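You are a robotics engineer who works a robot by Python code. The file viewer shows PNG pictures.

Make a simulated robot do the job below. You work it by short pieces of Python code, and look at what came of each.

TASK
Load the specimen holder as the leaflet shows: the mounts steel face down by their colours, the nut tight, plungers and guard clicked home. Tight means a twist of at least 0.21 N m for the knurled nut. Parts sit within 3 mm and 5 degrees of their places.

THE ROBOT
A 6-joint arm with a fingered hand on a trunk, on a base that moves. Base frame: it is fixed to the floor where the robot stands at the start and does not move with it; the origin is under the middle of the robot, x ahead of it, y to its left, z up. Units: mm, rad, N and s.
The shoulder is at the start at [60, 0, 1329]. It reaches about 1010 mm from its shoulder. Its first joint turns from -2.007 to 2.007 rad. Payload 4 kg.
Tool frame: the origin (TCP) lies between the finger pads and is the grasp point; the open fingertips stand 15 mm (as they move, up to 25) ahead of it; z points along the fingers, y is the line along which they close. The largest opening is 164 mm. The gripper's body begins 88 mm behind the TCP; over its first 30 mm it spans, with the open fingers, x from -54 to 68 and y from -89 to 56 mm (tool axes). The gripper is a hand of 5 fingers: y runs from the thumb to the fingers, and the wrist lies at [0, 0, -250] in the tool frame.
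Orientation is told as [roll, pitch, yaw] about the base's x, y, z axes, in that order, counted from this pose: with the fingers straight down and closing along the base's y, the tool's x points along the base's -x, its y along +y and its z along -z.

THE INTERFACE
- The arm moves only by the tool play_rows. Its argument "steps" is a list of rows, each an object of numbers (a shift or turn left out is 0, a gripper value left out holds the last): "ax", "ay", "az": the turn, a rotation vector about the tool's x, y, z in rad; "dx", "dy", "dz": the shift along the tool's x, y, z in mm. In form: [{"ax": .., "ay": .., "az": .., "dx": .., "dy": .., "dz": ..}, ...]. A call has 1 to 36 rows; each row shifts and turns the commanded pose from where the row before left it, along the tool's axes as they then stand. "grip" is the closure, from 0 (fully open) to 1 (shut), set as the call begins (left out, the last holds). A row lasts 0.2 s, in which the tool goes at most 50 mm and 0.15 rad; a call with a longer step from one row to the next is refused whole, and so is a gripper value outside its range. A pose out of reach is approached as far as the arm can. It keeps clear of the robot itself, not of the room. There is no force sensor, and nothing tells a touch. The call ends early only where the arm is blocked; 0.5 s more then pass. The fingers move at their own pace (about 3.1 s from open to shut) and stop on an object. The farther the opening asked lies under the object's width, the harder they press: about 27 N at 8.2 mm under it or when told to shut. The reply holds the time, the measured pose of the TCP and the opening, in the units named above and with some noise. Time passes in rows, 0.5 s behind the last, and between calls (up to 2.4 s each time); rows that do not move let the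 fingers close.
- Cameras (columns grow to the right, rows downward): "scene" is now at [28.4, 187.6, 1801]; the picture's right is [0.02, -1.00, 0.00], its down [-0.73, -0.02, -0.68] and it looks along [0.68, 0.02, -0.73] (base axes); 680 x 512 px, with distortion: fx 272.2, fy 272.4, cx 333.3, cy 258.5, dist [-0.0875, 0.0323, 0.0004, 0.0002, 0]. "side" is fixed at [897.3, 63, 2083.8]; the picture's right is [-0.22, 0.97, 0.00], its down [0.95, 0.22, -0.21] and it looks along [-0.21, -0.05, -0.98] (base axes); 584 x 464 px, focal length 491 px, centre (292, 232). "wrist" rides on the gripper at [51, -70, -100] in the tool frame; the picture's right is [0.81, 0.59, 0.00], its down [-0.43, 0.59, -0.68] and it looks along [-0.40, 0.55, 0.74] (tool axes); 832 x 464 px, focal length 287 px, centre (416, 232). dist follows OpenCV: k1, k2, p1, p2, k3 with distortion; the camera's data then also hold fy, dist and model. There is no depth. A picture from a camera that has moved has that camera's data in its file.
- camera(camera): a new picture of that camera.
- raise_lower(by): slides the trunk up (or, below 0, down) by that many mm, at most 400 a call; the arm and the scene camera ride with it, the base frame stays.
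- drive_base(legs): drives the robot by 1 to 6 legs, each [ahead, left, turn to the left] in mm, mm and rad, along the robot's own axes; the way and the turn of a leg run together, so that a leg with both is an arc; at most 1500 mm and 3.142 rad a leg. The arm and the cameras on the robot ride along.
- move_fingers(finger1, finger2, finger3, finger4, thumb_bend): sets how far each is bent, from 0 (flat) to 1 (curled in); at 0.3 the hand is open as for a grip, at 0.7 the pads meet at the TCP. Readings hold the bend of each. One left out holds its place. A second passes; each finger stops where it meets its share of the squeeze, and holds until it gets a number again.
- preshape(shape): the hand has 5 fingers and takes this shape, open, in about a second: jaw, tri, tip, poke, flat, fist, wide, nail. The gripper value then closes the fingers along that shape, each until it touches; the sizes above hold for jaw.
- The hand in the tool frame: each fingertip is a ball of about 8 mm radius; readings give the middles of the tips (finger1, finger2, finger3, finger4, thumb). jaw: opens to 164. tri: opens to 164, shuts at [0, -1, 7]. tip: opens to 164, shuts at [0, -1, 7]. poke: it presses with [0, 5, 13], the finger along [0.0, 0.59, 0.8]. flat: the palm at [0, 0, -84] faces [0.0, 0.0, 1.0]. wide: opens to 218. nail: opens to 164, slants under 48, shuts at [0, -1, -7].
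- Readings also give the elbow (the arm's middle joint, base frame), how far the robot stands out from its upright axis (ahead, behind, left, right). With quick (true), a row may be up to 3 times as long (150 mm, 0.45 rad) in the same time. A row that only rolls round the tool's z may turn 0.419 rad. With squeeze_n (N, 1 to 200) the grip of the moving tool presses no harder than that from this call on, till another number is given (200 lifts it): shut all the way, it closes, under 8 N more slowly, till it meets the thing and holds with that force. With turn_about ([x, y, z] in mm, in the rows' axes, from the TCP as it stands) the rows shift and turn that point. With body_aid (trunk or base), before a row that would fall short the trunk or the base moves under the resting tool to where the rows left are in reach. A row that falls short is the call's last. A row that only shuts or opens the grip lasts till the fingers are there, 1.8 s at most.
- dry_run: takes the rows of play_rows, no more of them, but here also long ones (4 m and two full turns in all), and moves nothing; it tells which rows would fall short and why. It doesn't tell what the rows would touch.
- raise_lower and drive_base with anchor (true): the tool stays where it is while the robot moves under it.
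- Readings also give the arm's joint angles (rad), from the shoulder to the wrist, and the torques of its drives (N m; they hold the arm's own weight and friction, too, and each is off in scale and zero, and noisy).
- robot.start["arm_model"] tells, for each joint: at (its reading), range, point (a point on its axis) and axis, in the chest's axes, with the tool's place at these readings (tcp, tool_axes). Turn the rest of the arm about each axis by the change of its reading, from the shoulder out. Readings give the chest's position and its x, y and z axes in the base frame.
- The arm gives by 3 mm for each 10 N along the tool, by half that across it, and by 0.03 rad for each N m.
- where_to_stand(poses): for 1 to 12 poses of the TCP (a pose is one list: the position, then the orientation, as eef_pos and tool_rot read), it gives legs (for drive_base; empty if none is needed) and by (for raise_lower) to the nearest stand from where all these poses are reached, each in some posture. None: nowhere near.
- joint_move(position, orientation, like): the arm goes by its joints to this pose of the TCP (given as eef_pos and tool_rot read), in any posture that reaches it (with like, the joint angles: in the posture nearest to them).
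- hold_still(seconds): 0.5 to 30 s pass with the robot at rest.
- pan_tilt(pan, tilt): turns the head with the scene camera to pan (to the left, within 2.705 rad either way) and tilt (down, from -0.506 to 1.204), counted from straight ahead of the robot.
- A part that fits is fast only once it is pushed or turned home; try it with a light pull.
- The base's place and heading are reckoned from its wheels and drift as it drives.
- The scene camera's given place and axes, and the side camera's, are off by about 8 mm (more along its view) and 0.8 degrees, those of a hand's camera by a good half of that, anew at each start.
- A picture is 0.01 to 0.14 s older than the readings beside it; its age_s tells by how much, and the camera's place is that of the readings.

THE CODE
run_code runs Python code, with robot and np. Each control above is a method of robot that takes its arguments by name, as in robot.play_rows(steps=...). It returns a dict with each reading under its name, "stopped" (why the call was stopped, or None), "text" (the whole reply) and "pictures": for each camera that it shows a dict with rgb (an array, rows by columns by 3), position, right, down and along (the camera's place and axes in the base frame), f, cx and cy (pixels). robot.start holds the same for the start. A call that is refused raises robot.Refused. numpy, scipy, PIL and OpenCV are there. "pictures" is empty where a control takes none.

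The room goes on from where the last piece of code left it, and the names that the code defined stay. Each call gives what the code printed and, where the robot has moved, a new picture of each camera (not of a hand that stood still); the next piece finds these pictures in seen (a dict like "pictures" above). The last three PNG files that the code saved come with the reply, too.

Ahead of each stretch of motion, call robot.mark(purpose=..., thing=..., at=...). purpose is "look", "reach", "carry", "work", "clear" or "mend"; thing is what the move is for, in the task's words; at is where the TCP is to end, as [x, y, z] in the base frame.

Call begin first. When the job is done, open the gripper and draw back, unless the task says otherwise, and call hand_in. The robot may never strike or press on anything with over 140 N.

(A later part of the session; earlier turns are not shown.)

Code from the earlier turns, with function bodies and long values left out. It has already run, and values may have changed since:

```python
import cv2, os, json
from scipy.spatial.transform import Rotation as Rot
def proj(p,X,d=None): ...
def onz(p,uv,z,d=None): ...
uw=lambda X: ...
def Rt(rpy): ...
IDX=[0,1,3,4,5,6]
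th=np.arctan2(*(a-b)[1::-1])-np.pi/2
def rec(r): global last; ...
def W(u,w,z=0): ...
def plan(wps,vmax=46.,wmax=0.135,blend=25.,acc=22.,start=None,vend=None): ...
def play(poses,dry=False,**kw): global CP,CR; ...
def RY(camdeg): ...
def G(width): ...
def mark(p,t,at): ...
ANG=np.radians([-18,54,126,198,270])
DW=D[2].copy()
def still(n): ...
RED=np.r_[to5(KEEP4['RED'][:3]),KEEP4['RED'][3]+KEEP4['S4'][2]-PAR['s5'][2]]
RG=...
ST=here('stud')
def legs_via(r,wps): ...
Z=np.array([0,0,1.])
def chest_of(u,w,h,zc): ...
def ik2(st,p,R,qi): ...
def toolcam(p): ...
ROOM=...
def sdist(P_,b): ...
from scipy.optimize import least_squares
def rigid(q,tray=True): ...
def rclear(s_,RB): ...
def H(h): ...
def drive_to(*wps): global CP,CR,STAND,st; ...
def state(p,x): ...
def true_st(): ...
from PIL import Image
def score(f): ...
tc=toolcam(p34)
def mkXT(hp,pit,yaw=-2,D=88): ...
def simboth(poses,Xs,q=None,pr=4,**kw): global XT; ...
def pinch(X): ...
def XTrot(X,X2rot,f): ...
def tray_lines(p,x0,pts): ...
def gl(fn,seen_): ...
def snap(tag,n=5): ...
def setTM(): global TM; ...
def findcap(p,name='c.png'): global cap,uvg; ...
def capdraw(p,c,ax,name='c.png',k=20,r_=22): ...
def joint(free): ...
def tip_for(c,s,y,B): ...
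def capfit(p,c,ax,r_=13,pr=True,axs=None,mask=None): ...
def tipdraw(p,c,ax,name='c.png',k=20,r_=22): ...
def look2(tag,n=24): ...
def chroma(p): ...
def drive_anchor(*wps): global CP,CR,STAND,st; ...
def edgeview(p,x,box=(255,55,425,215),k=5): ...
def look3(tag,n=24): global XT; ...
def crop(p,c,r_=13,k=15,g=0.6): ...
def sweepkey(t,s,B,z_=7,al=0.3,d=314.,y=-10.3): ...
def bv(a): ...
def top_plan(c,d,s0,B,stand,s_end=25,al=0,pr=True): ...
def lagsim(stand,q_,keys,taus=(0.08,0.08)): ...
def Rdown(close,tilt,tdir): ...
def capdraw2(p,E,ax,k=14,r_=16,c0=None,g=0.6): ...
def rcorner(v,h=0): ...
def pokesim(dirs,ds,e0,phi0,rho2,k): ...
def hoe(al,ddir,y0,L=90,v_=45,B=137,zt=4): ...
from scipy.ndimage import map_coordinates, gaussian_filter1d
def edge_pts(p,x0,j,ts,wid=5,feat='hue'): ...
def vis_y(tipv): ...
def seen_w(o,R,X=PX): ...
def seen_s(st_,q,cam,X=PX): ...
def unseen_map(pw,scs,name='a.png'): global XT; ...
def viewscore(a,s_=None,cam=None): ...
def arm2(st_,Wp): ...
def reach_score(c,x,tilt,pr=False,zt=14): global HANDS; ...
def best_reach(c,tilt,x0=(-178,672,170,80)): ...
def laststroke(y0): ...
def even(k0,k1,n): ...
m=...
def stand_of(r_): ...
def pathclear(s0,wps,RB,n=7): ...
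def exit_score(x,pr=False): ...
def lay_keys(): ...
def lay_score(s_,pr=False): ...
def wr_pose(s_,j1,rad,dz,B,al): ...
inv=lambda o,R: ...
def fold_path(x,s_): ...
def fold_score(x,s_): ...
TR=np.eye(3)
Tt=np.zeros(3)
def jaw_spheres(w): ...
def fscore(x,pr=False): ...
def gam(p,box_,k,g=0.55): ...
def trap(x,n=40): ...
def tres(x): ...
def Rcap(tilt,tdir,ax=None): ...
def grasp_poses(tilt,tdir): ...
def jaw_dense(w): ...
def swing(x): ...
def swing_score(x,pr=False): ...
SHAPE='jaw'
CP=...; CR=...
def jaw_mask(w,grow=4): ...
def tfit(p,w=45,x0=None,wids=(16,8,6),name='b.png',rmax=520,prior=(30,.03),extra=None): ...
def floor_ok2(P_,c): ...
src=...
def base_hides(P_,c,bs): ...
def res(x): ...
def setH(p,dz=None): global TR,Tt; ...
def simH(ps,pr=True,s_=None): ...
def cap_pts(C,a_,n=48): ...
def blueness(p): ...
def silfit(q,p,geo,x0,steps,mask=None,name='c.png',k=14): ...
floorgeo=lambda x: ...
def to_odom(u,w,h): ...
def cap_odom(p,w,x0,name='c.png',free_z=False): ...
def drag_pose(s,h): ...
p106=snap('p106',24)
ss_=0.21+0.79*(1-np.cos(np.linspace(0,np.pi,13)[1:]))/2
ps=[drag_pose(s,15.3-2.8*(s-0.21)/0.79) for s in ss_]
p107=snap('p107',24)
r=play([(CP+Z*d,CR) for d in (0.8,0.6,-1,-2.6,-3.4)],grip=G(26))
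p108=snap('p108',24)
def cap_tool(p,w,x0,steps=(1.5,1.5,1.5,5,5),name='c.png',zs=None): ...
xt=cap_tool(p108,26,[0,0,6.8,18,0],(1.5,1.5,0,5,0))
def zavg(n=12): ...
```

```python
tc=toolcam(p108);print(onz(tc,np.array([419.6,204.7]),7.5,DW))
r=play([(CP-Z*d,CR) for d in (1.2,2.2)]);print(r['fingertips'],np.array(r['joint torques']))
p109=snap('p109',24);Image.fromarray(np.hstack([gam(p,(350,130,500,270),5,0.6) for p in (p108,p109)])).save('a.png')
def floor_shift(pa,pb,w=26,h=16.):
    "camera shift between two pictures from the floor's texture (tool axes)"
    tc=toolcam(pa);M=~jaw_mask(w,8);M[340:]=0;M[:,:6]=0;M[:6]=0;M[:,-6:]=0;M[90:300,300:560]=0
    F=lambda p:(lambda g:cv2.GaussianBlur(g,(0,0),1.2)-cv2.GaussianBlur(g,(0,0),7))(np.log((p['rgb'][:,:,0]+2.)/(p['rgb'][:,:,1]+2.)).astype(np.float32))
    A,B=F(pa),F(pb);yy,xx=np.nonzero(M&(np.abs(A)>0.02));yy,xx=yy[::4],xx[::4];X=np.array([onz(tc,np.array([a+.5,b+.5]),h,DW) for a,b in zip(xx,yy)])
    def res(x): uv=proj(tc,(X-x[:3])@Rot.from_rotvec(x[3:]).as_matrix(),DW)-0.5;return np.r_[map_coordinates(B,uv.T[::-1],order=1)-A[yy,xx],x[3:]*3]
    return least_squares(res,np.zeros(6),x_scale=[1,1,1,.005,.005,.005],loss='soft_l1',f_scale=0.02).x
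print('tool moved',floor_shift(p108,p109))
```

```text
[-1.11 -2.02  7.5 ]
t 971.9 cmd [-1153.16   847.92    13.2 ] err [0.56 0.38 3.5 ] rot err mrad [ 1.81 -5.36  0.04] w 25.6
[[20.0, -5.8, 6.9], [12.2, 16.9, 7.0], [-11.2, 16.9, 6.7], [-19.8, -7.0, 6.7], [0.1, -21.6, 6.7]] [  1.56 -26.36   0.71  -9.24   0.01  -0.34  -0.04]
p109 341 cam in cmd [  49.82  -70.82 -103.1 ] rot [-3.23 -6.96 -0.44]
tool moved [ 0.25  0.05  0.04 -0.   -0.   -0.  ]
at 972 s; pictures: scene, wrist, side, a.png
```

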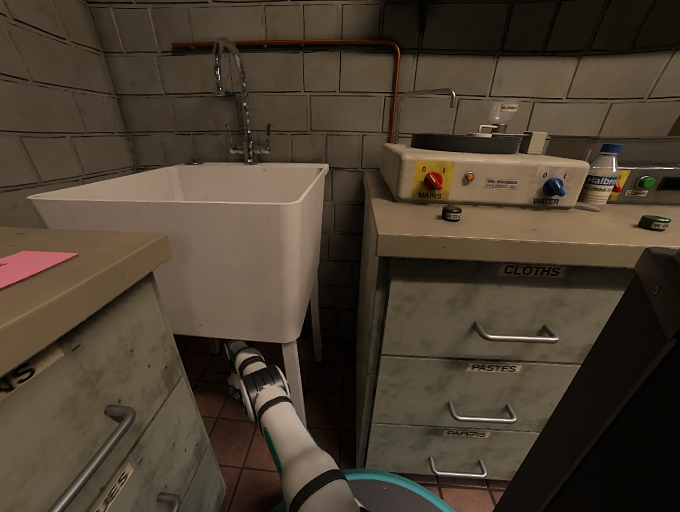

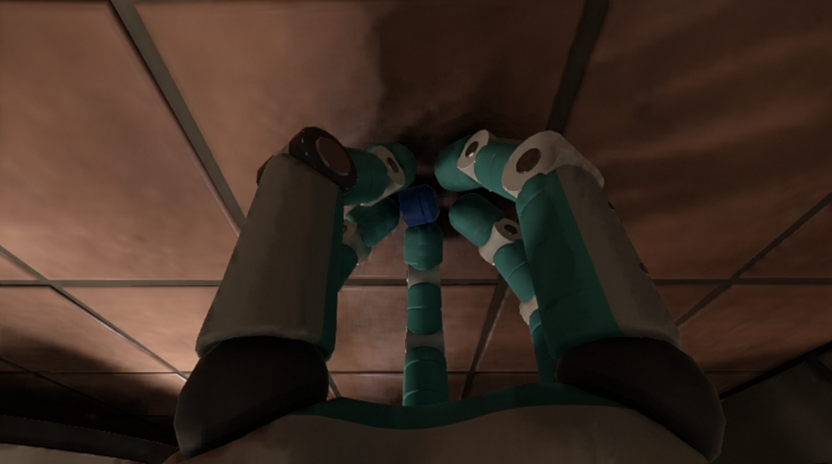

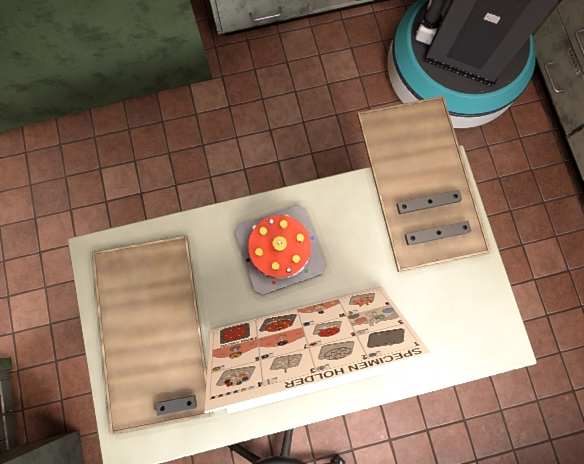

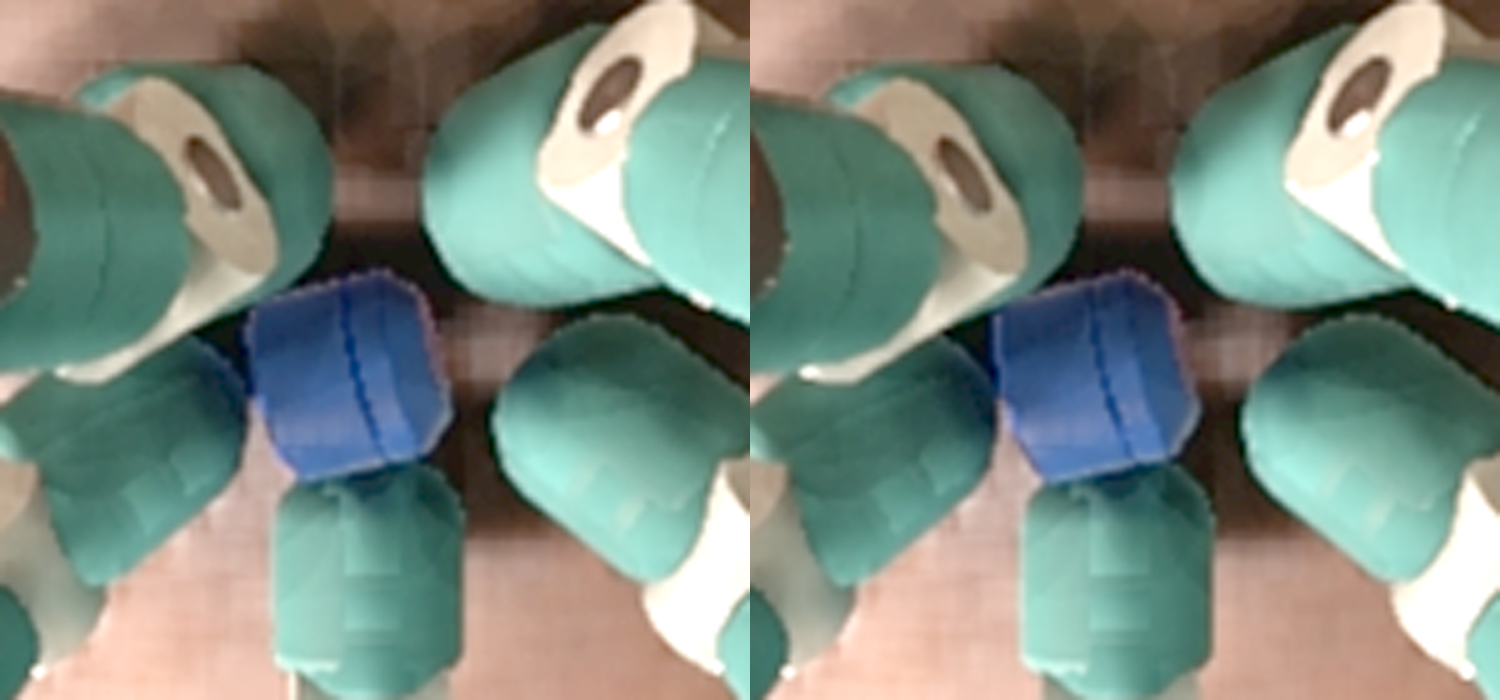

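```python
r=play([(CP+Z*d,CR) for d in (2.2,3.4)])
r=play(still(1),grip=1.0,squeeze_n=5);print(r['fingertips'],np.array(r['joint torques']),[round(float(np.hypot(*t[:2])),1) for t in r['fingertips']])
p110=snap('p110',24);print('tool moved',floor_shift(p109,p110));Image.fromarray(np.hstack([gam(p,(370,150,480,250),6,0.6) for p in (p107,p110)])).save('a.png')
```

```text
t 972.8 cmd [-1153.16   847.92    16.6 ] err [0.96 0.08 0.7 ] rot err mrad [ 0.02 -4.47  0.04] w 24.6
t 973.9 cmd [-1153.16   847.92    16.6 ] err [ 0.06 -1.62  0.  ] rot err mrad [ 0.91 -2.68  0.03] w 11.4
[[14.2, -4.3, 6.8], [7.9, 10.6, 7.1], [-8.0, 12.9, 8.0], [-13.8, -4.3, 8.1], [0.3, -15.1, 7.8]] [  1.4  -29.12   0.68  -9.99  -0.03   0.02  -0.05] [14.8, 13.2, 15.2, 14.5, 15.1]
p110 342 cam in cmd [  50.04  -69.93 -100.3 ] rot [-5.22 -5.72 -2.83]
tool moved [-0.47 -0.14 -0.88  0.    0.    0.  ]
at 974 s; pictures: scene, wrist, side, a.png
```

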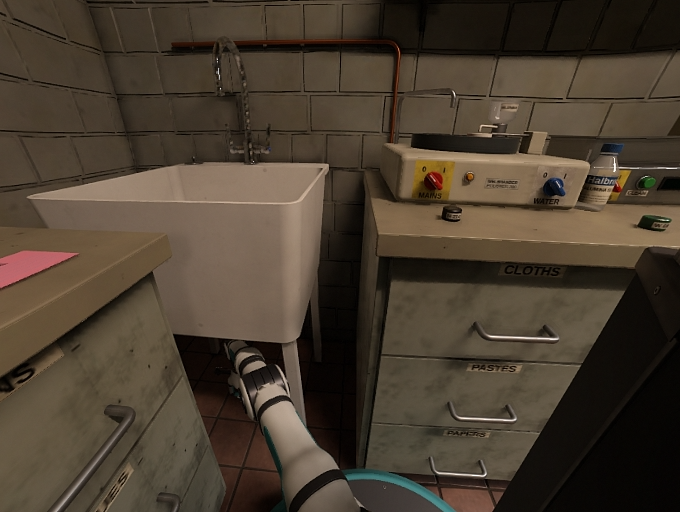

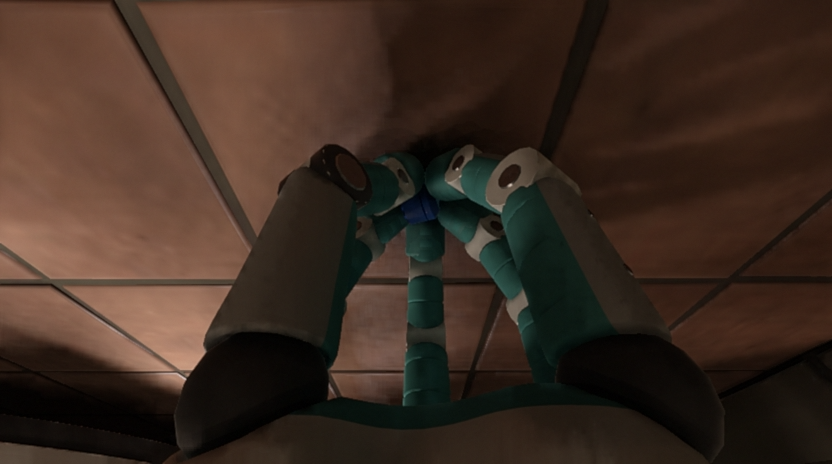

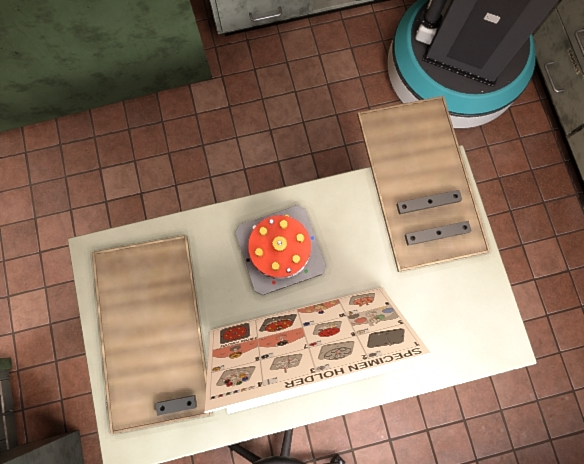

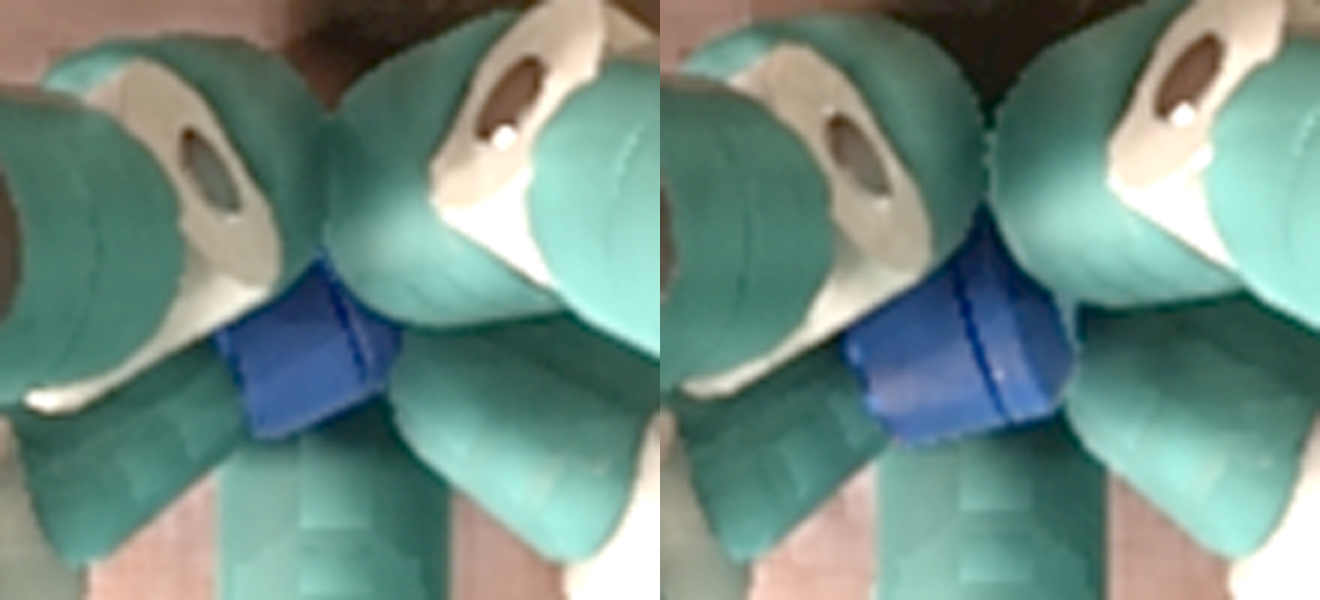

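```python
qn=np.array(last['joint angles']);ts_=true_st();HANDS=jaw_dense(14)
mark('carry','guard cap',CP+W(66,-116,7))
r=play([(CP+Z*d,CR) for d in (3,7)]);print(r['fingertips'])
p111=snap('p111',24);qn=np.array(last['joint angles'])
print(np.round(ts_,1),pathclear(ts_,[(-97,548,143)],rigid(qn,False),12))
def cap_shift(pa,pb):
    b=(395,185,450,232);F=lambda p:cv2.GaussianBlur(np.clip(blueness(p),0,1.2).astype(np.float32),(0,0),0.8)[b[1]:b[3],b[0]:b[2]]
    A,B=F(pa),F(pb);lo=lambda a:(np.clip(a/np.percentile(a,92),0.4,0.8)-0.4)/0.4
    A,B=lo(A),lo(B);yy,xx=np.mgrid[:A.shape[0],:A.shape[1]];f=lambda a:np.array([a.sum(),(a*xx).sum()/a.sum(),(a*yy).sum()/a.sum()]);return f(A).round(1),(f(B)-f(A)).round(2)
print(cap_shift(p110,p111))
if abs(cap_shift(p110,p111)[1][0])<120:
    r=drive_to(to_odom(-97,548,143));print(r['stopped'],r['fingertips'])
    p112=snap('p112',24);print(cap_shift(p111,p112));Image.fromarray(np.hstack([gam(p,(380,160,470,250),5,0.6) for p in (p110,p111,p112)])).save('a.png')
```

```text
t 974.6 cmd [-1153.16   847.92    23.6 ] err [-1.34 -0.32 -0.8 ] rot err mrad [ 0.91 -2.68  0.03] w 12.7
[[14.8, -5.1, 5.9], [7.9, 10.6, 7.1], [-8.0, 11.9, 7.0], [-13.8, -4.3, 8.1], [0.6, -16.3, 7.0]]
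p111 343 cam in cmd [  50.8   -70.42 -100.9 ] rot [-4.94 -5.48 -3.09]
[-163.2  661.7  143.3  473.4] (np.float64(23.853852071044642), np.str_('wrist'), 'pipe')
(array([831.2,  25.5,  22.3]), array([ 4.49, -0.61,  0.09]))
stand [-99.7 556.6 144.  474.5] t 976.1
None [[14.8, -5.1, 5.9], [7.9, 10.6, 7.1], [-9.2, 12.1, 6.4], [-13.8, -4.3, 8.1], [0.6, -16.3, 7.0]]
p112 344 cam in cmd [ 49.76 -70.1  -99.31] rot [-0.32 -3.5  -0.2 ]
(array([835.7,  24.9,  22.4]), array([-5.32,  0.61,  0.61]))
at 976 s; pictures: scene, wrist, side, a.png
```

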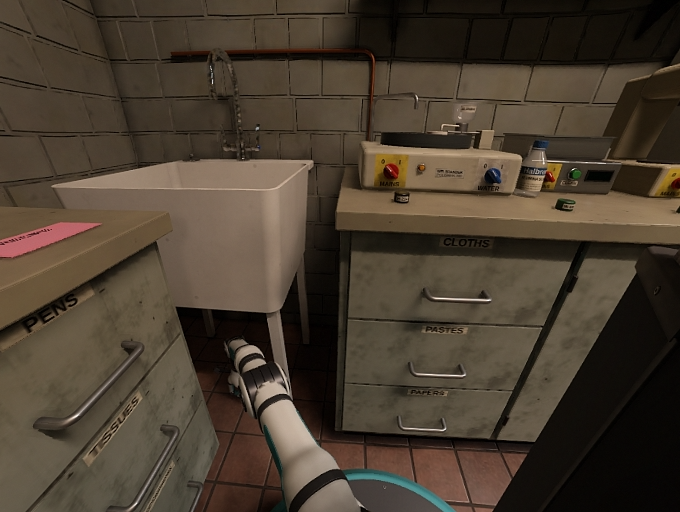

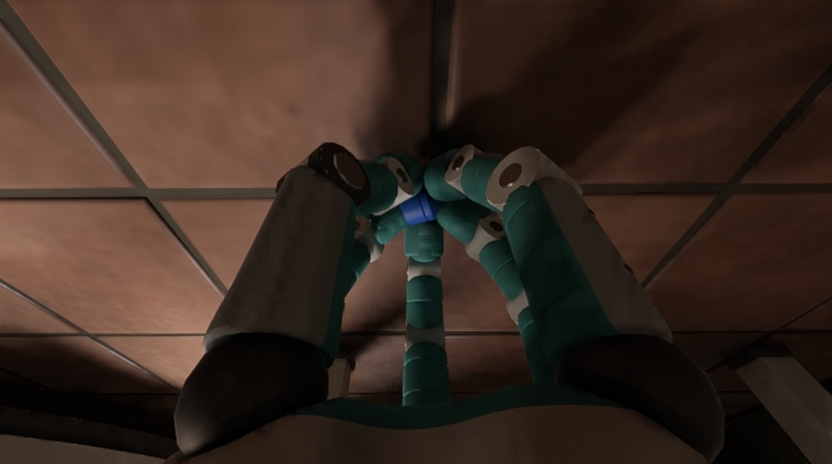

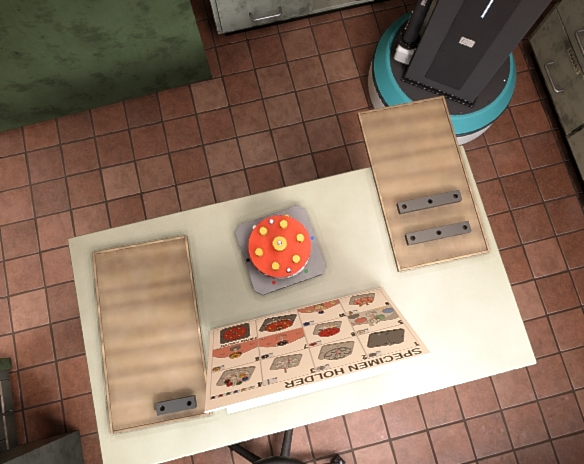

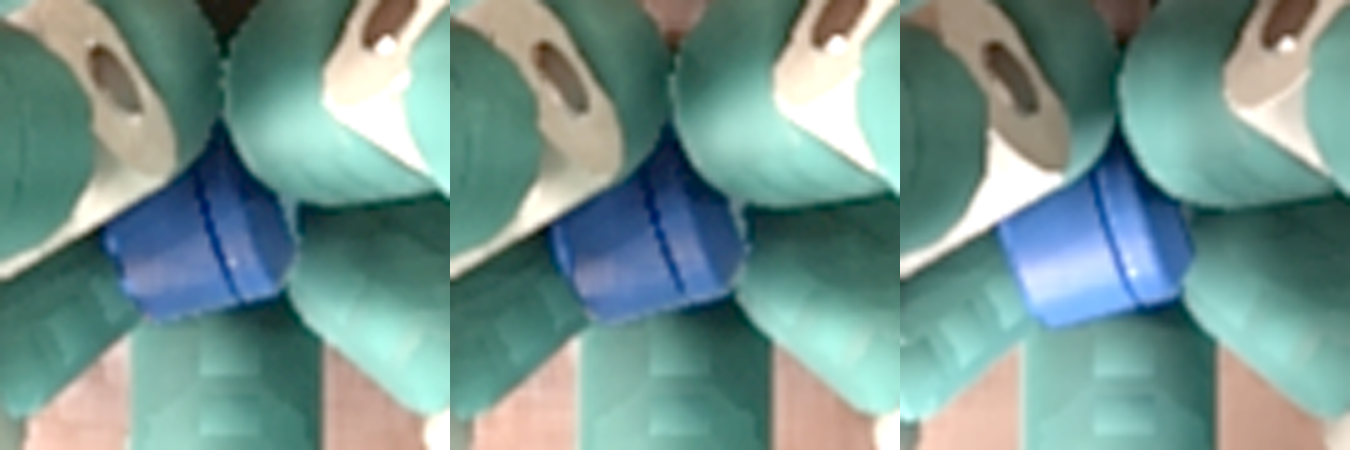

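```python
exec(src.replace("jaw_mask(w,1)","jaw_mask(w,0)").replace("np.array([30,30,4.]),np.array([.008,.008,.03])","np.array([10,10,3.]),np.array([.004,.004,.01])").replace("np.r_[np.ones(5),-np.ones(11)*10/11,np.ones(5)]/10","np.r_[np.ones(4),-np.ones(13)*8/13,np.ones(4)]/8"))
x=tfit(p112,13,x0=np.r_[W(10,3,0),0,0,-0.015]);o,R=state(p112,x);print(uw(o),uw(TR@CP+Tt))
gate=[(W(-520,1100,30),Rcap(0,0,108.),60),(W(-462,1020,36),Rcap(0,0,108.),60),(W(-363,922,60),Rcap(0,0,108.))]
ps=plan([(*inv(g[0],g[1]),60) for g in gate],acc=9,vend=8,vmax=34);w_,ok=simH(ps)
```

```text
p112 tiles 67 shift uwz [11.5  4.9  4.7] rot mrad [ -0.8  -2.5 -17.4] res 0.29
[-560.38 1173.6    27.94] [-561.6  1172.62   23.53]
[-559. 1168.   24.] [18. 86. 38. -0. 57. 90.] fore-l1 51 fore0-l1 57 fore0-basin 68
[-552. 1155.   25.] [18. 81. 46. -0. 53. 90.] fore-l1 53 fore0-basin 58 fore0-l1 60
[-540. 1136.   27.] [17. 76. 56. -0. 48. 90.] fore0-basin 50 fore-l1 54 fore-basin 54
[-524. 1109.   29.] [17. 71. 67. -0. 42. 90.] fore0-basin 51 fore-basin 51 fore-l1 57
[-507. 1083.   31.] [17. 67. 76. -0. 37. 90.] fore-basin 55 fore0-basin 57 fore-l1 59
[-489. 1057.   33.] [17. 63. 84. -0. 33. 90.] hand-l1 53 wrist-l1 60 fore-l1 61
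[-469. 1032.   36.] [17. 59. 92. -0. 29. 90.] hand-l1 49 wrist-l1 49 fore-l1 62
[-449. 1008.   40.] [17. 56. 99. -0. 25. 90.] wrist-l1 46 hand-l1 47 hand-rear 57
[-427.  985.   45.] [ 18.  53. 106.  -0.  21.  89.] hand-rear 43 hand-l1 45 wrist-l1 51
[-405.  963.   50.] [ 19.  50. 112.  -0.  18.  89.] hand-rear 43 hand-l1 56 wrist-l1 64
[-387.  945.   54.] [ 19.  48. 117.  -0.  16.  88.] hand-rear 54 hand-l1 73 wrist-l1 79
[-373.  932.   57.] [ 20.  46. 120.  -0.  14.  88.] hand-rear 65 hand-l1 86 wrist-l1 92
[-366.  925.   59.] [ 20.  45. 122.  -0.  13.  87.] hand-rear 73 hand-l1 94 wrist-l1 100
[-363.  922.   60.] [ 20.  45. 123.  -0.  12.  87.] hand-rear 76 hand-l1 97 wrist-l1 102
worst (43.333012395054396, 'hand', 'rear') every row is in reach
at 976 s; pictures: scene, wrist, side, b.png
```

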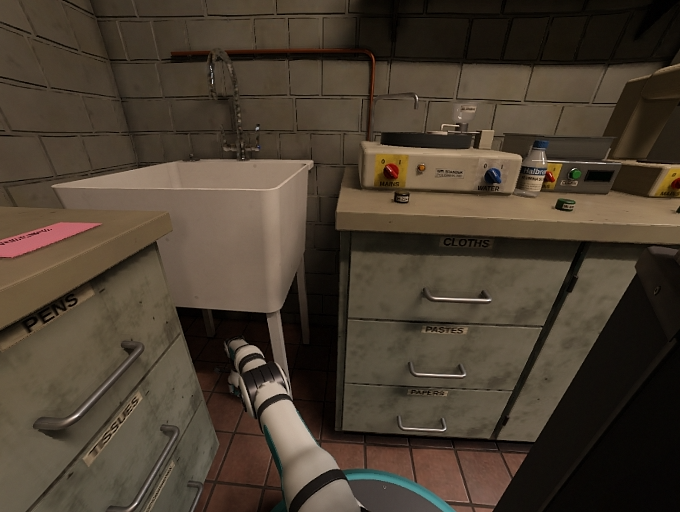

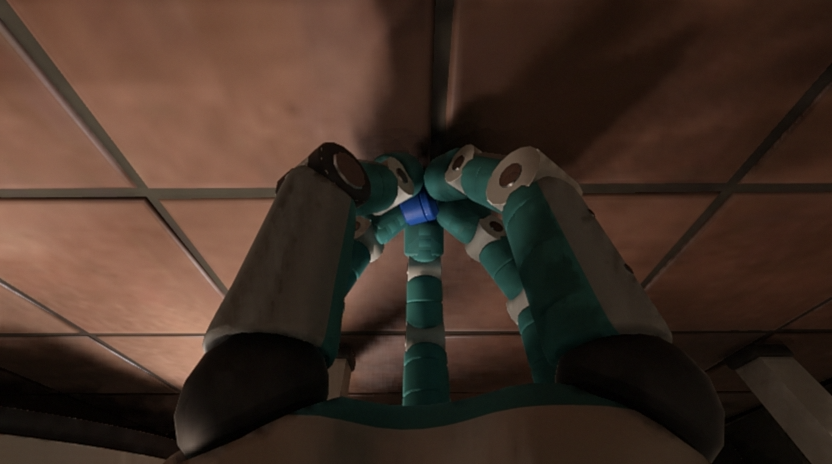

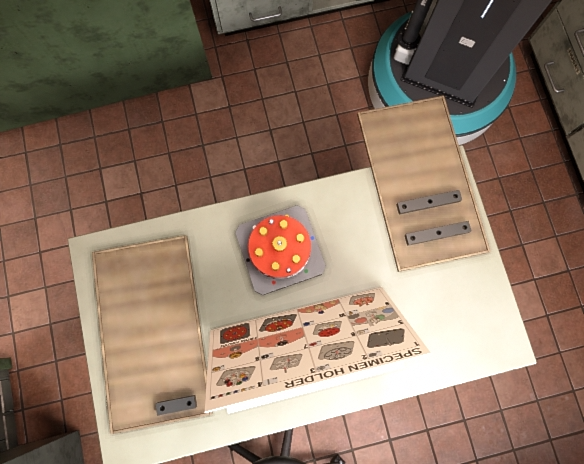

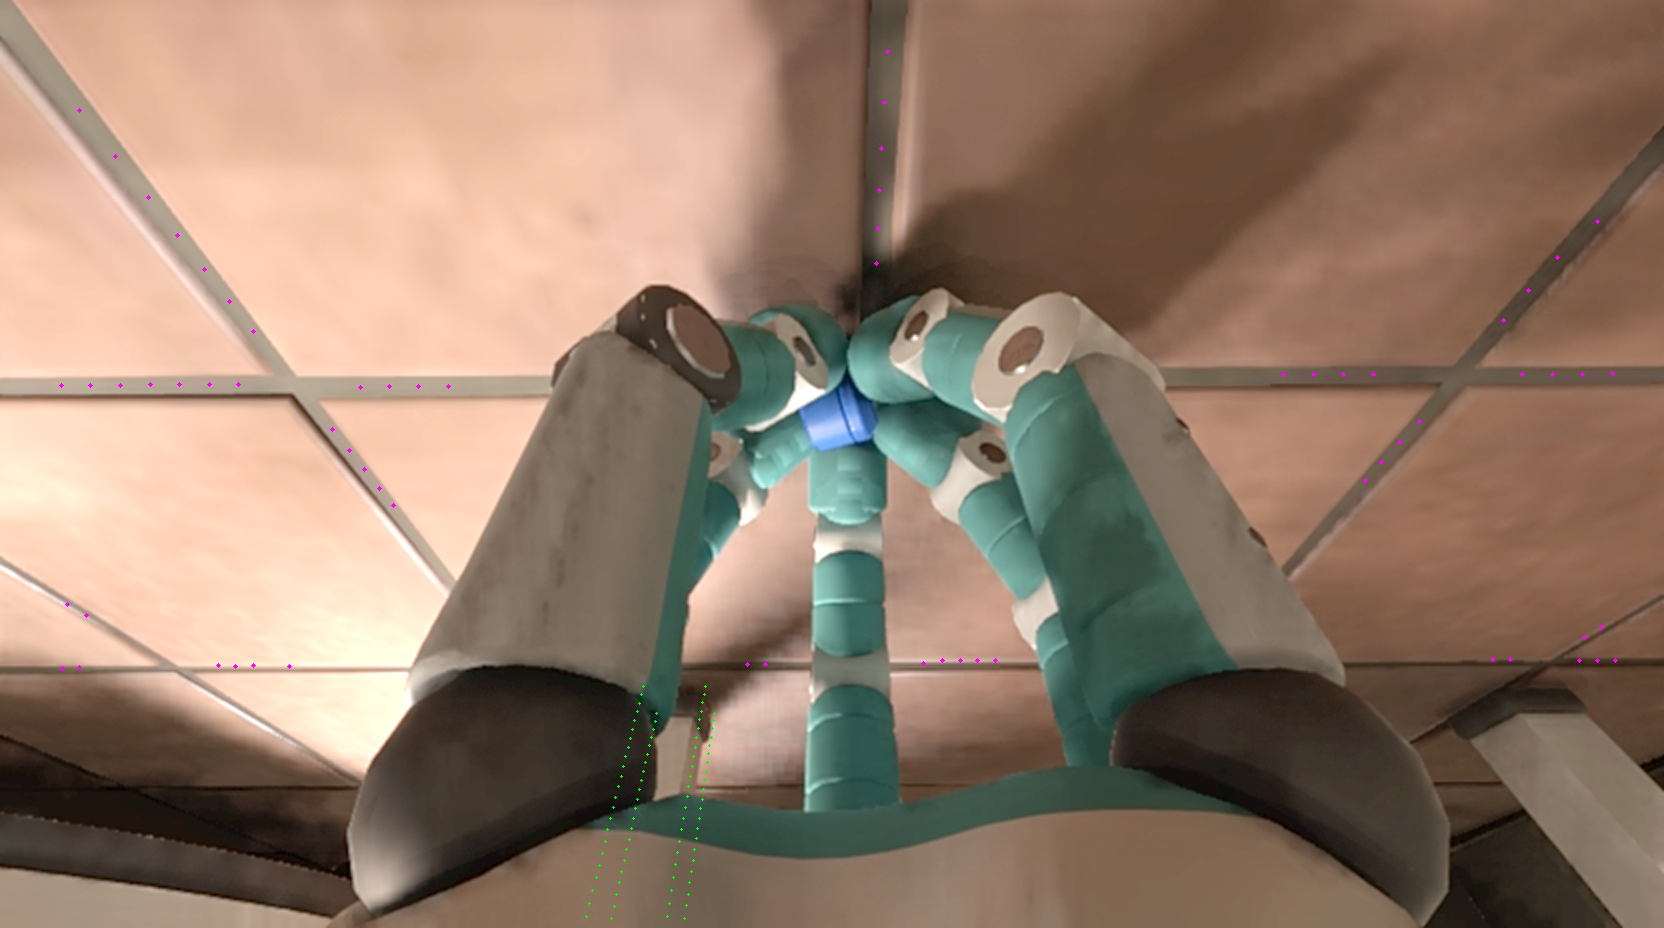

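```python
import inspect
w_,ok=simH(ps,False)
assert ok and w_>35
mark('carry','guard cap',ps[-1][0])
r=play(ps)
p113=snap('retracted with cap')
print(cap_shift(p112,p113), last['joint angles'], last['grip_width'])
gam(p113,(330,130,520,280),5,0.8)
```

```text
worst (43.333012395054396, 'hand', 'rear') every row is in reach

t 979.4 cmd [-748.25  656.62   60.  ] err [ 0.35  1.28 -0.5 ] rot err mrad [ 3.58 -4.02 -5.96] w 13.1
retracted with cap 345 cam in cmd [  51.61  -69.93 -100.5 ] rot [-5.69 -6.42  4.54]
(array([830.4,  25.5,  23. ]), array([-57.18,   1.21,  -0.31])) [0.349, 0.78, 0.0, 2.143, -0.017, 0.218, 1.543] 13.1
at 979 s; pictures: scene, wrist, side
```

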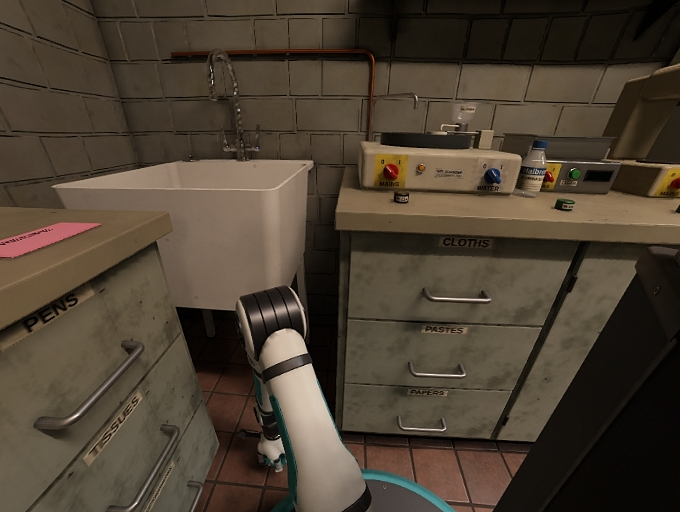

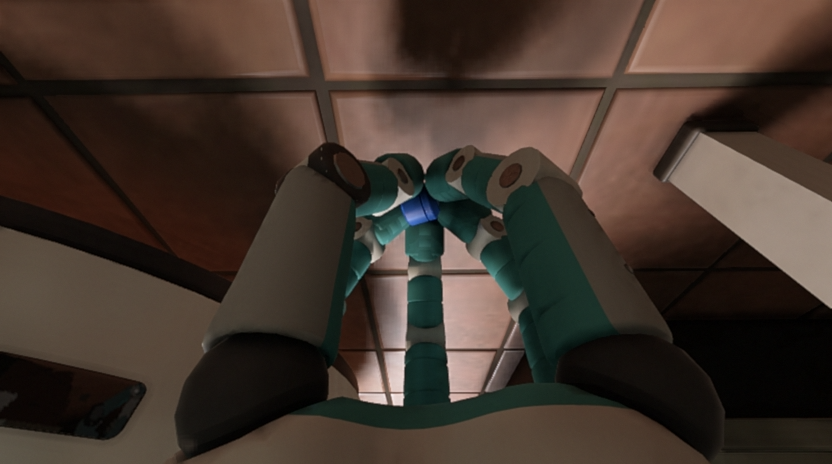

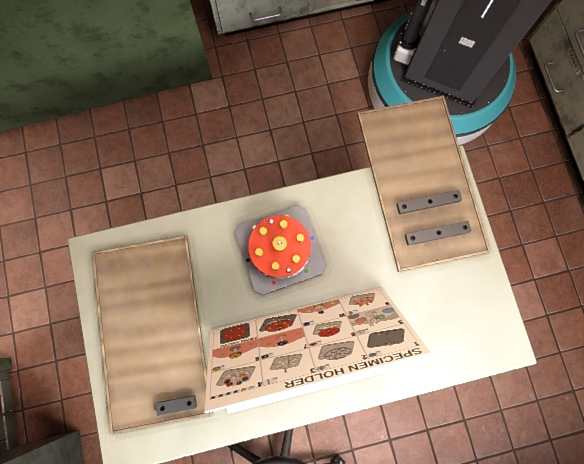

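```python
from PIL import Image
def crop(p,b=(385,170,465,245),k=7,g=0.7):
    a=(np.clip(p['rgb'][b[1]:b[3],b[0]:b[2]]/255.,0,1)**g*255).astype(np.uint8)
    return cv2.resize(a,None,fx=k,fy=k,interpolation=cv2.INTER_CUBIC)
Image.fromarray(np.hstack([crop(p112),crop(p113)])).save('cmp.png')
def tips_tool(rd=None):
    rd=last if rd is None else rd
    return (np.array(rd['fingertips'])-np.array(rd['eef_pos']))@Rt(rd['tool_rot'])
print(tips_tool(p112['read']).round(1));print(tips_tool().round(1));print(last)
```

```text
[[-1296.8  -236.2    19.6]
 [-1283.6  -225.2    18.4]
 [-1267.7  -231.6    19. ]
 [-1270.9  -248.3    17.3]
 [-1289.1  -252.6    18.4]]
[[-977.4 -249.9   54.3]
 [-966.9 -238.2   53.3]
 [-949.7 -246.3   53.8]
 [-953.6 -262.7   52.9]
 [-969.8 -266.6   54.4]]
{'stopped': None, 'text': "time_s: 979.4\neef_pos: [-747.9, 657.9, 59.5]\ntool_rot: [0.005, -0.002, -0.465]\ngrip_width: 13.1\nshape: jaw\nbend: [0.67, 0.67, 0.66, 0.67, 0.66]\nfingertips: [[13.9, -3.6, 5.9], [9.7, 11.6, 6.9], [-9.2, 12.1, 6.4], [-13.1, -4.3, 7.2], [-0.4, -15.1, 5.7]]\njoint angles: [0.349, 0.78, 0.0, 2.143, -0.017, 0.218, 1.543]\njoint torques: [0.62, -18.8, 0.65, -4.55, 0.02, 0.19, 0.05]\nelbow: [-640.1, 592.9, 698.1]\njoints allow a turn about the tool's z of: [1.396, -4.538]\ntrunk travel left (down, up): [-2.0, 988.0]\nrobot x, y, heading: [-337.1, 453.0, 2.983]\nstands out: [533.0, 353.0, 308.0, 309.0]\nchest position: [-340.0, 451.2, 474.5]\nchest axes: [[-0.9873, 0.1591, -0.0014], [-0.1591, -0.9873, -0.0002], [-0.0014, 0.0001, 1.0]]\nhead pan, tilt: [-0.85, 0.45]", 'time_s': 979.4, 'eef_pos': [-747.9, 657.9, 59.5], 'tool_rot': [0.005, -0.002, -0.465], 'grip_width': 13.1, 'shape': 'jaw', 'bend': [0.67, 0.67, 0.66, 0.67, 0.66], 'fingertips': [[13.9, -3.6, 5.9], [9.7, 11.6, 6.9],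 [-9.2, 12.1, 6.4], [-13.1, -4.3, 7.2], [-0.4, -15.1, 5.7]], 'joint angles': [0.349, 0.78, 0.0, 2.143, -0.017, 0.218, 1.543], 'joint torques': [0.62, -18.8, 0.65, -4.55, 0.02, 0.19, 0.05], 'elbow': [-640.1, 592.9, 698.1], "joints allow a turn about the tool's z of": [1.396, -4.538], 'trunk travel left (down, up)': [-2.0, 988.0], 'robot x, y, heading': [-337.1, 453.0, 2.983], 'stands out': [533.0, 353.0, 308.0, 309.0], 'chest position': [-340.0, 451.2, 474.5], 'chest axes': [[-0.9873, 0.1591, -0.0014], [-0.1591, -0.9873, -0.0002], [-0.0014, 0.0001, 1.0]], 'head pan, tilt': [-0.85, 0.45], 'pictures': {}}
at 979 s; pictures: cmp.png
```

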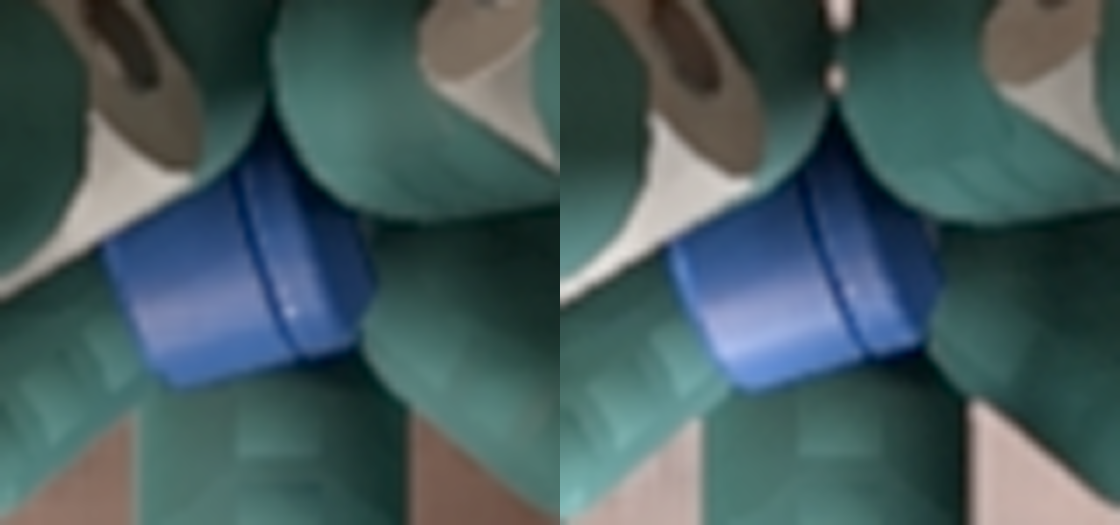

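```python
import linecache
print(uw(ST),ST,RED,uw(RED[:3]),RG,th,SHAPE,ANG)
```

```text
[ 624.04 -319.59 1010.99] [ 701.11   -3.12 1010.99] [700.88  -3.44 963.87   0.55] [ 623.69 -319.78  963.87] {'rim': array([700.46,  -3.15, 963.05,  72.82]), 'hA': array([648.58, -34.92, 974.19]), 'hB': array([752.57,  29.56, 973.08])} 0.46886220944988377 jaw [-0.31  0.94  2.2   3.46  4.71]
at 979 s; pictures: none, as the robot has not moved
```

```python
TD=-3.5
def Rset(tilt,tdir=TD): return Rdown(tdir+180+108,tilt,tdir)   # finger4 toward the robot (bearing tdir+180)
R_=Rset(0);print('finger4 dir',uw(R_@np.array([np.cos(np.radians(198)),np.sin(np.radians(198)),0])).round(2),'cam bearing',np.degrees(np.arctan2(*uw(R_@np.array([51,-70,0.]))[1::-1])))
def marg(q):
    d=np.degrees(q[IDX]);return min(112-abs(d[0]),d[1]+8,147-d[2],d[2]-15,164-abs(d[3]),81-abs(d[4]),abs(d[4])-5,172-abs(d[5]))
def chain(s_,poses,qi):
    out=[];q=qi
    for o,R in poses:
        q,e=ik2(s_,o,R,q)
        if e>0.5: return None
        out.append(q)
    return out
def seed(s_,o,R):
    c,A=chest_of(*s_);p=A.T@(o-c);best=None
    for j7 in (-2,0,2):
        q,e=ik2(s_,o,R,np.array([-np.arctan2(p[1],p[0]-60),0.5,0,1.6,0,1.0,j7]))
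        if e<0.5 and q[5]>0: return q
    return None
import itertools,time
t0=time.time();res=[]
PC=W(385,70,930)
for u_,w_,h_,zc in itertools.product((-100,0,100),(-300,-200,-100,0),(0,30,60,90),(1050,1150,1250,1350)):
    s_=(u_,w_,h_,zc)
    if sdist(np.array([[u_,w_,912.]]),ROOM['tray'])[0]<290: continue
    q=seed(s_,PC,Rset(0))
    if q is None: continue
    c=chain(s_,[(PC,Rset(t)) for t in (0,22,44,66)],q)
    if c is None: continue
    q2=seed(s_,W(624,-320,1010),RY(158))
    m=min(marg(x) for x in c)
    res.append((m,-99 if q2 is None else marg(q2),s_,np.degrees(c[0][IDX]).round(),np.degrees(c[-1][IDX]).round(),None if q2 is None else np.degrees(q2[IDX]).round()))
res.sort(key=lambda r:-min(r[0],r[1]))
for r in res[:14]: print(np.round(r[0]),np.round(r[1]),*r[2:])
print(time.time()-t0)
```

```text
finger4 dir [-1.    0.06  0.  ] cam bearing 68.42398844363142
6.0 6.0 (0, -200, 90, 1350) [ 61.  48. 116.  -0.  16. 104.] [ 35.  70. 125.  54. -75.  86.] [106.  59.  73.  -0.  48. -30.]
3.0 37.0 (0, -100, 0, 1350) [-28.  44. 128.   0.   8. 103.] [-62.  74. 132.  58. -78.  96.] [ 21.  53.  85.  -0.  42. -35.]
0.0 12.0 (-100, -100, 60, 1350) [ 45.  50. 110.  -0.  20.  90.] [ 30.  71. 126.  31. -81.  82.] [ 81.  81.  31.  -0.  69. -35.]
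3.0 -99 (-100, -100, 90, 1350) [ 77.  52. 105.  -0.  23.  88.] [ 64.  70. 124.  27. -78.  79.] None
-2.0 -99 (-100, 0, 90, 1250) [ 89.  37. 112.  -0.  31.  77.] [ 84.  52. 140.   8. -78.  74.] None
14.384441375732422
at 979 s; pictures: none, as the robot has not moved
```

```python
t0=time.time();res=[]
for u_,w_,h_,zc in itertools.product((-170,-100,-30,40,110),(-350,-250,-150,-50,50,150),(0,60),(750,850,950,1050)):
    s_=(u_,w_,h_,zc)
    if sdist(np.array([[u_,w_,912.]]),ROOM['tray'])[0]<290: continue
    q=seed(s_,PC,Rset(0))
    if q is None: continue
    c=chain(s_,[(PC,Rset(t)) for t in np.arange(0,67,11)],q)
    if c is None: continue
    q2=seed(s_,W(624,-320,1010),RY(158))
    m=min(min(marg(x),np.degrees(x[5])-5) for x in c)
    res.append((m,-99 if q2 is None else marg(q2),s_,np.degrees(c[0][IDX]).round(),np.degrees(c[-1][IDX]).round(),None if q2 is None else np.degrees(q2[IDX]).round()))
res.sort(key=lambda r:-min(r[0],r[1]))
for r in res[:8]: print(np.round(r[0]),np.round(r[1]),*r[2:])
print()
res.sort(key=lambda r:-r[0])
for r in res[:14]: print(np.round(r[0]),np.round(r[1]),*r[2:])
print(time.time()-t0)
```

```text
-29.0 -99 (-170, 50, 60, 950) [63. 16. 94. -0. 70. 72.] [ 63.  -7. 145.   1. -24.  72.] None
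-48.0 -99 (-170, 50, 60, 1050) [ 63.  21. 101.  -0.  57.  72.] [ 63.  11. 146.   0. -43.  72.] None
3.0 -99 (-170, 150, 60, 950) [74. 18. 91. -0. 71. 62.] [ 81.  -3. 141. 143.  28. -82.] None
4.0 -99 (-170, 150, 60, 1050) [74. 24. 98. -0. 58. 62.] [ 81.  13. 143. 156.  43. -97.] None

4.0 -99 (-170, 150, 60, 1050) [74. 24. 98. -0. 58. 62.] [ 81.  13. 143. 156.  43. -97.] None
3.0 -99 (-170, 150, 60, 950) [74. 18. 91. -0. 71. 62.] [ 81.  -3. 141. 143.  28. -82.] None
-29.0 -99 (-170, 50, 60, 950) [63. 16. 94. -0. 70. 72.] [ 63.  -7. 145.   1. -24.  72.] None
-48.0 -99 (-170, 50, 60, 1050) [ 63.  21. 101.  -0.  57.  72.] [ 63.  11. 146.   0. -43.  72.] None
20.73102593421936
at 979 s; pictures: none, as the robot has not moved
```

```python
t0=time.time();res=[]
for u_,w_,zc,(td,PCw) in itertools.product((-150,-50,50,130),(-600,-500,-400,-300),(950,1050,1150,1250),((-3.5,50),(15,30),(30,15))):
    s_=(u_,w_,40,zc);PC=W(378,PCw,930)
    q=seed(s_,PC,Rset(0,td))
    if q is None: continue
    c=chain(s_,[(PC,Rset(t,td)) for t in np.arange(0,67,11)],q)
    if c is None: continue
    q2=seed(s_,W(624,-320,1010),RY(158))
    m=min(min(marg(x),np.degrees(x[5])-5) for x in c)
    res.append((m,-99 if q2 is None else marg(q2),s_,td,np.degrees(c[0][IDX]).round(),np.degrees(c[-1][IDX]).round(),None if q2 is None else np.degrees(q2[IDX]).round()))
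res.sort(key=lambda r:-min(r[0],r[1]))
for r in res[:20]: print(np.round(r[0]),np.round(r[1]),*r[2:])
print(time.time()-t0)
```

```text
-62.0 1.0 (-150, -300, 40, 1150) 30 [10. 34. 98. -0. 48. 72.] [ 10.  33. 138.  -0. -57.  72.] [ 45.  60.  39.  -0.  80. -19.]
-73.0 11.0 (-150, -300, 40, 1250) 30 [10. 45. 97. -0. 38. 72.] [ 10.  52. 130.  -0. -68.  72.] [ 45.  66.  44.  -0.  70. -19.]
-84.0 27.0 (-50, -300, 40, 1250) 30 [  4.  36. 114.  -0.  30.  78.] [ -1.  53. 141.  11. -79.  75.] [ 45.  46.  80.  -0.  54. -19.]
-29.0 -99 (-150, -300, 40, 950) 30 [10. 21. 87. -0. 72. 72.] [ 10.  -2. 140.  -0. -24.  72.] None
-46.0 -99 (-150, -300, 40, 1050) 30 [10. 26. 95. -0. 60. 72.] [ 10.  14. 141.  -0. -41.  72.] None
23.530823230743408
at 979 s; pictures: none, as the robot has not moved
```

```python
t0=time.time();res=[]
for u_,w_,zc,(td,PCw) in itertools.product((-150,-75,0,75),(250,350,450,550),(950,1050,1150,1250),((-3.5,100),(-20,120))):
    s_=(u_,w_,-10,zc);PC=W(385,PCw,930)
    q=seed(s_,PC,Rset(0,td))
    if q is None: continue
    c=chain(s_,[(PC,Rset(t,td)) for t in np.arange(0,67,5.5)],q)
    if c is None: continue
    m=min(min(marg(x),np.degrees(x[5])-10) for x in c)
    res.append((m,s_,td,np.degrees(c[0][IDX]).round(),np.degrees(c[-1][IDX]).round(),round(min(np.degrees(x[5]) for x in c))))
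res.sort(key=lambda r:-r[0])
for r in res[:20]: print(np.round(r[0]),*r[1:])
print(time.time()-t0)
```

```text
22.0 (-75, 550, -10, 1150) -3.5 [38. 39. 89. -0. 52. 28.] [ 58.  42. 115. 104.  58. -83.] 32
21.0 (-150, 550, -10, 1150) -3.5 [33. 47. 75. -0. 58. 33.] [ 50.  45. 108. 110.  54. -80.] 31
20.0 (0, 550, -10, 1050) -3.5 [43. 25. 97. -0. 59. 22.] [ 67.  26. 122.  90.  61. -72.] 42
19.0 (0, 550, -10, 1150) -3.5 [ 43.  33. 100.  -0.  47.  22.] [ 67.  40. 119.  96.  62. -85.] 33
19.0 (-150, 450, -10, 1050) -3.5 [25. 30. 88. -0. 62. 40.] [ 43.  23. 127. 114.  49. -78.] 29
18.0 (-75, 550, -10, 1050) -3.5 [38. 32. 86. -0. 63. 28.] [ 58.  28. 118.  97.  56. -70.] 39
16.0 (75, 550, -10, 1150) -3.5 [ 50.  28. 108.  -0.  44.  15.] [ 77.  39. 121.  88.  65. -86.] 35
16.0 (-150, 550, -10, 1250) -3.5 [33. 57. 74. -0. 50. 33.] [ 50.  59. 102. 114.  56. -89.] 26
16.0 (-75, 550, -10, 1250) -3.5 [38. 49. 88. -0. 43. 28.] [ 58.  57. 108. 109.  60. -92.] 26
15.0 (0, 550, -10, 1250) -3.5 [43. 44. 99. -0. 37. 22.] [ 67.  55. 112. 101.  63. -95.] 25
15.0 (75, 550, -10, 1250) -3.5 [ 50.  39. 108.  -0.  33.  15.] [ 77.  55. 114.  92.  65. -96.] 25
15.0 (75, 550, -10, 1050) -3.5 [ 50.  19. 105.  -0.  56.  15.] [ 77.  24. 124.  82.  66. -73.] 45
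14.0 (-75, 450, -10, 1150) -3.5 [ 30.  30. 104.  -0.  45.  35.] [ 52.  35. 131. 115.  59. -95.] 24
14.0 (-75, 550, -10, 1050) -20 [36. 29. 89. -0. 62. 46.] [ 51.  21. 131. 124.  47. -82.] 24
13.0 (-150, 450, -10, 1150) -3.5 [25. 38. 91. -0. 51. 40.] [ 43.  38. 124. 123.  55. -91.] 23
13.0 (-75, 450, -10, 1050) -3.5 [ 30.  21. 101.  -0.  57.  35.] [ 52.  18. 134. 107.  54. -79.] 33
13.0 (-150, 550, -10, 1050) -3.5 [33. 41. 71. -0. 68. 33.] [ 50.  32. 111. 102.  51. -68.] 37
12.0 (0, 550, -10, 1150) -20 [ 42.  31. 103.  -0.  46.  40.] [ 62.  35. 133. 123.  59. -96.] 22
12.0 (75, 550, -10, 950) -3.5 [50. 13. 98. -0. 69. 15.] [ 77.  12. 123.  77.  69. -59.] 56
11.0 (75, 550, -10, 1150) -20 [ 49.  26. 112.  -0.  43.  33.] [ 74.  34. 135. 111.  62. -97.] 25
25.769248247146606
at 979 s; pictures: none, as the robot has not moved
```

```python
q=np.array(last['joint angles']);RB=rigid(q,False);s0=true_st();print(np.round(s0,1))
res=[]
for fin in [(-100,470,5),(-90,490,5)]:
  for u1,w1,h1 in itertools.product((-130,-100,-70,-40),(350,375,400,425),(60,80,100,115)):
    w_=pathclear(s0,[(u1,w1,h1),fin],RB,6)
    L=np.hypot(u1-s0[0],w1-s0[1])+np.hypot(u1-fin[0],w1-fin[1])
    res.append((w_[0],L,(u1,w1,h1),fin,w_[1:]))
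res.sort(key=lambda r:-min(r[0],70)*10+r[1]*0.2)
for r in res[:10]: print(round(r[0]),round(r[1]),*r[2:])
print('now',rclear(s0,RB))
for fin in [(-100,470,5,1080),(-90,490,5,1100)]:
    PC=W(385,90,930);q=seed(fin,PC,Rset(0));c=chain(fin,[(PC,Rset(t)) for t in np.arange(0,71,10)],q)
    print(fin,[np.degrees(x[IDX]).round().tolist() for x in c])
```

```text
[-97.3 550.9 143.2 474.5]
71 271 (-100, 375, 115) (-100, 470, 5) (np.str_('hand'), 'lefth')
71 278 (-70, 375, 115) (-100, 470, 5) (np.str_('hand'), 'left')
88 321 (-100, 350, 115) (-100, 470, 5) (np.str_('hand'), 'lefth')
83 326 (-70, 350, 115) (-100, 470, 5) (np.str_('hand'), 'left')
81 327 (-130, 350, 115) (-100, 470, 5) (np.str_('hand'), 'lefth')
69 295 (-70, 375, 115) (-90, 490, 5) (np.str_('hand'), 'lefth')
80 341 (-100, 350, 115) (-90, 490, 5) (np.str_('hand'), 'lefth')
78 343 (-40, 350, 115) (-100, 470, 5) (np.str_('hand'), 'left')
83 344 (-70, 350, 115) (-90, 490, 5) (np.str_('hand'), 'left')
73 349 (-130, 350, 115) (-90, 490, 5) (np.str_('hand'), 'lefth')
now (np.float64(75.2447105900078), np.str_('hand'), 'rear')
(-100, 470, 5, 1080) [[47.0, 31.0, 92.0, -0.0, 57.0, 33.0], [50.0, 26.0, 100.0, 9.0, 47.0, 25.0], [53.0, 23.0, 106.0, 23.0, 38.0, 11.0], [56.0, 21.0, 112.0, 43.0, 33.0, -10.0], [60.0, 21.0, 117.0, 67.0, 33.0, -35.0], [63.0, 22.0, 121.0, 88.0, 38.0, -57.0], [66.0, 25.0, 124.0, 102.0, 48.0, -73.0], [68.0, 30.0, 125.0, 110.0, 59.0, -83.0]]
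(-90, 490, 5, 1100) [[49.0, 33.0, 91.0, -0.0, 56.0, 31.0], [52.0, 29.0, 99.0, 10.0, 46.0, 22.0], [55.0, 26.0, 105.0, 24.0, 37.0, 7.0], [59.0, 24.0, 111.0, 45.0, 33.0, -14.0], [62.0, 24.0, 116.0, 69.0, 34.0, -39.0], [65.0, 26.0, 119.0, 88.0, 40.0, -60.0], [68.0, 30.0, 121.0, 100.0, 49.0, -74.0], [70.0, 34.0, 122.0, 108.0, 60.0, -84.0]]
at 979 s; pictures: none, as the robot has not moved
```

```python
wps=[(-92,362,115),(-100,470,5)]
print(pathclear(true_st(),wps,RB,10))
wo=[to_odom(*a) for a in wps];print(np.round(wo,1))
print(legs_via(last,[(u,w,H(h)) for u,w,h in wo]))
mark('carry','guard cap',W(385,90,945))
r=drive_to(*wo)
p114=snap('after turn');print(cap_shift(p113,p114),last['fingertips'],last['stands out'])
Image.fromarray(np.hstack([crop(p113),crop(p114)])).save('cmp.png')
```

```text
(np.float64(74.50197143796883), np.str_('hand'), 'lefth')
[[ -91.7  367.9  115.8]
 [-101.2  475.8    5.8]]
[[-148.87030679083506, 118.90182607584873, -0.49242502943793864], [104.91745064227163, 71.39929254996356, -1.919862177193762]]
stand [-100.3  473.9    3.8  473.1] t 985.7
after turn 346 cam in cmd [  49.25  -70.84 -101.31] rot [-1.86 -5.61  0.75]
(array([773.2,  26.7,  22.7]), array([123.64,   0.33,   0.12])) [[12.5, -5.1, 5.5], [7.6, 11.0, 6.7], [-9.2, 12.1, 6.4], [-13.1, -4.3, 7.2], [-0.4, -15.1, 5.7]] [532.0, 324.0, 308.0, 309.0]
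at 986 s; pictures: scene, wrist, side, cmp.png
```

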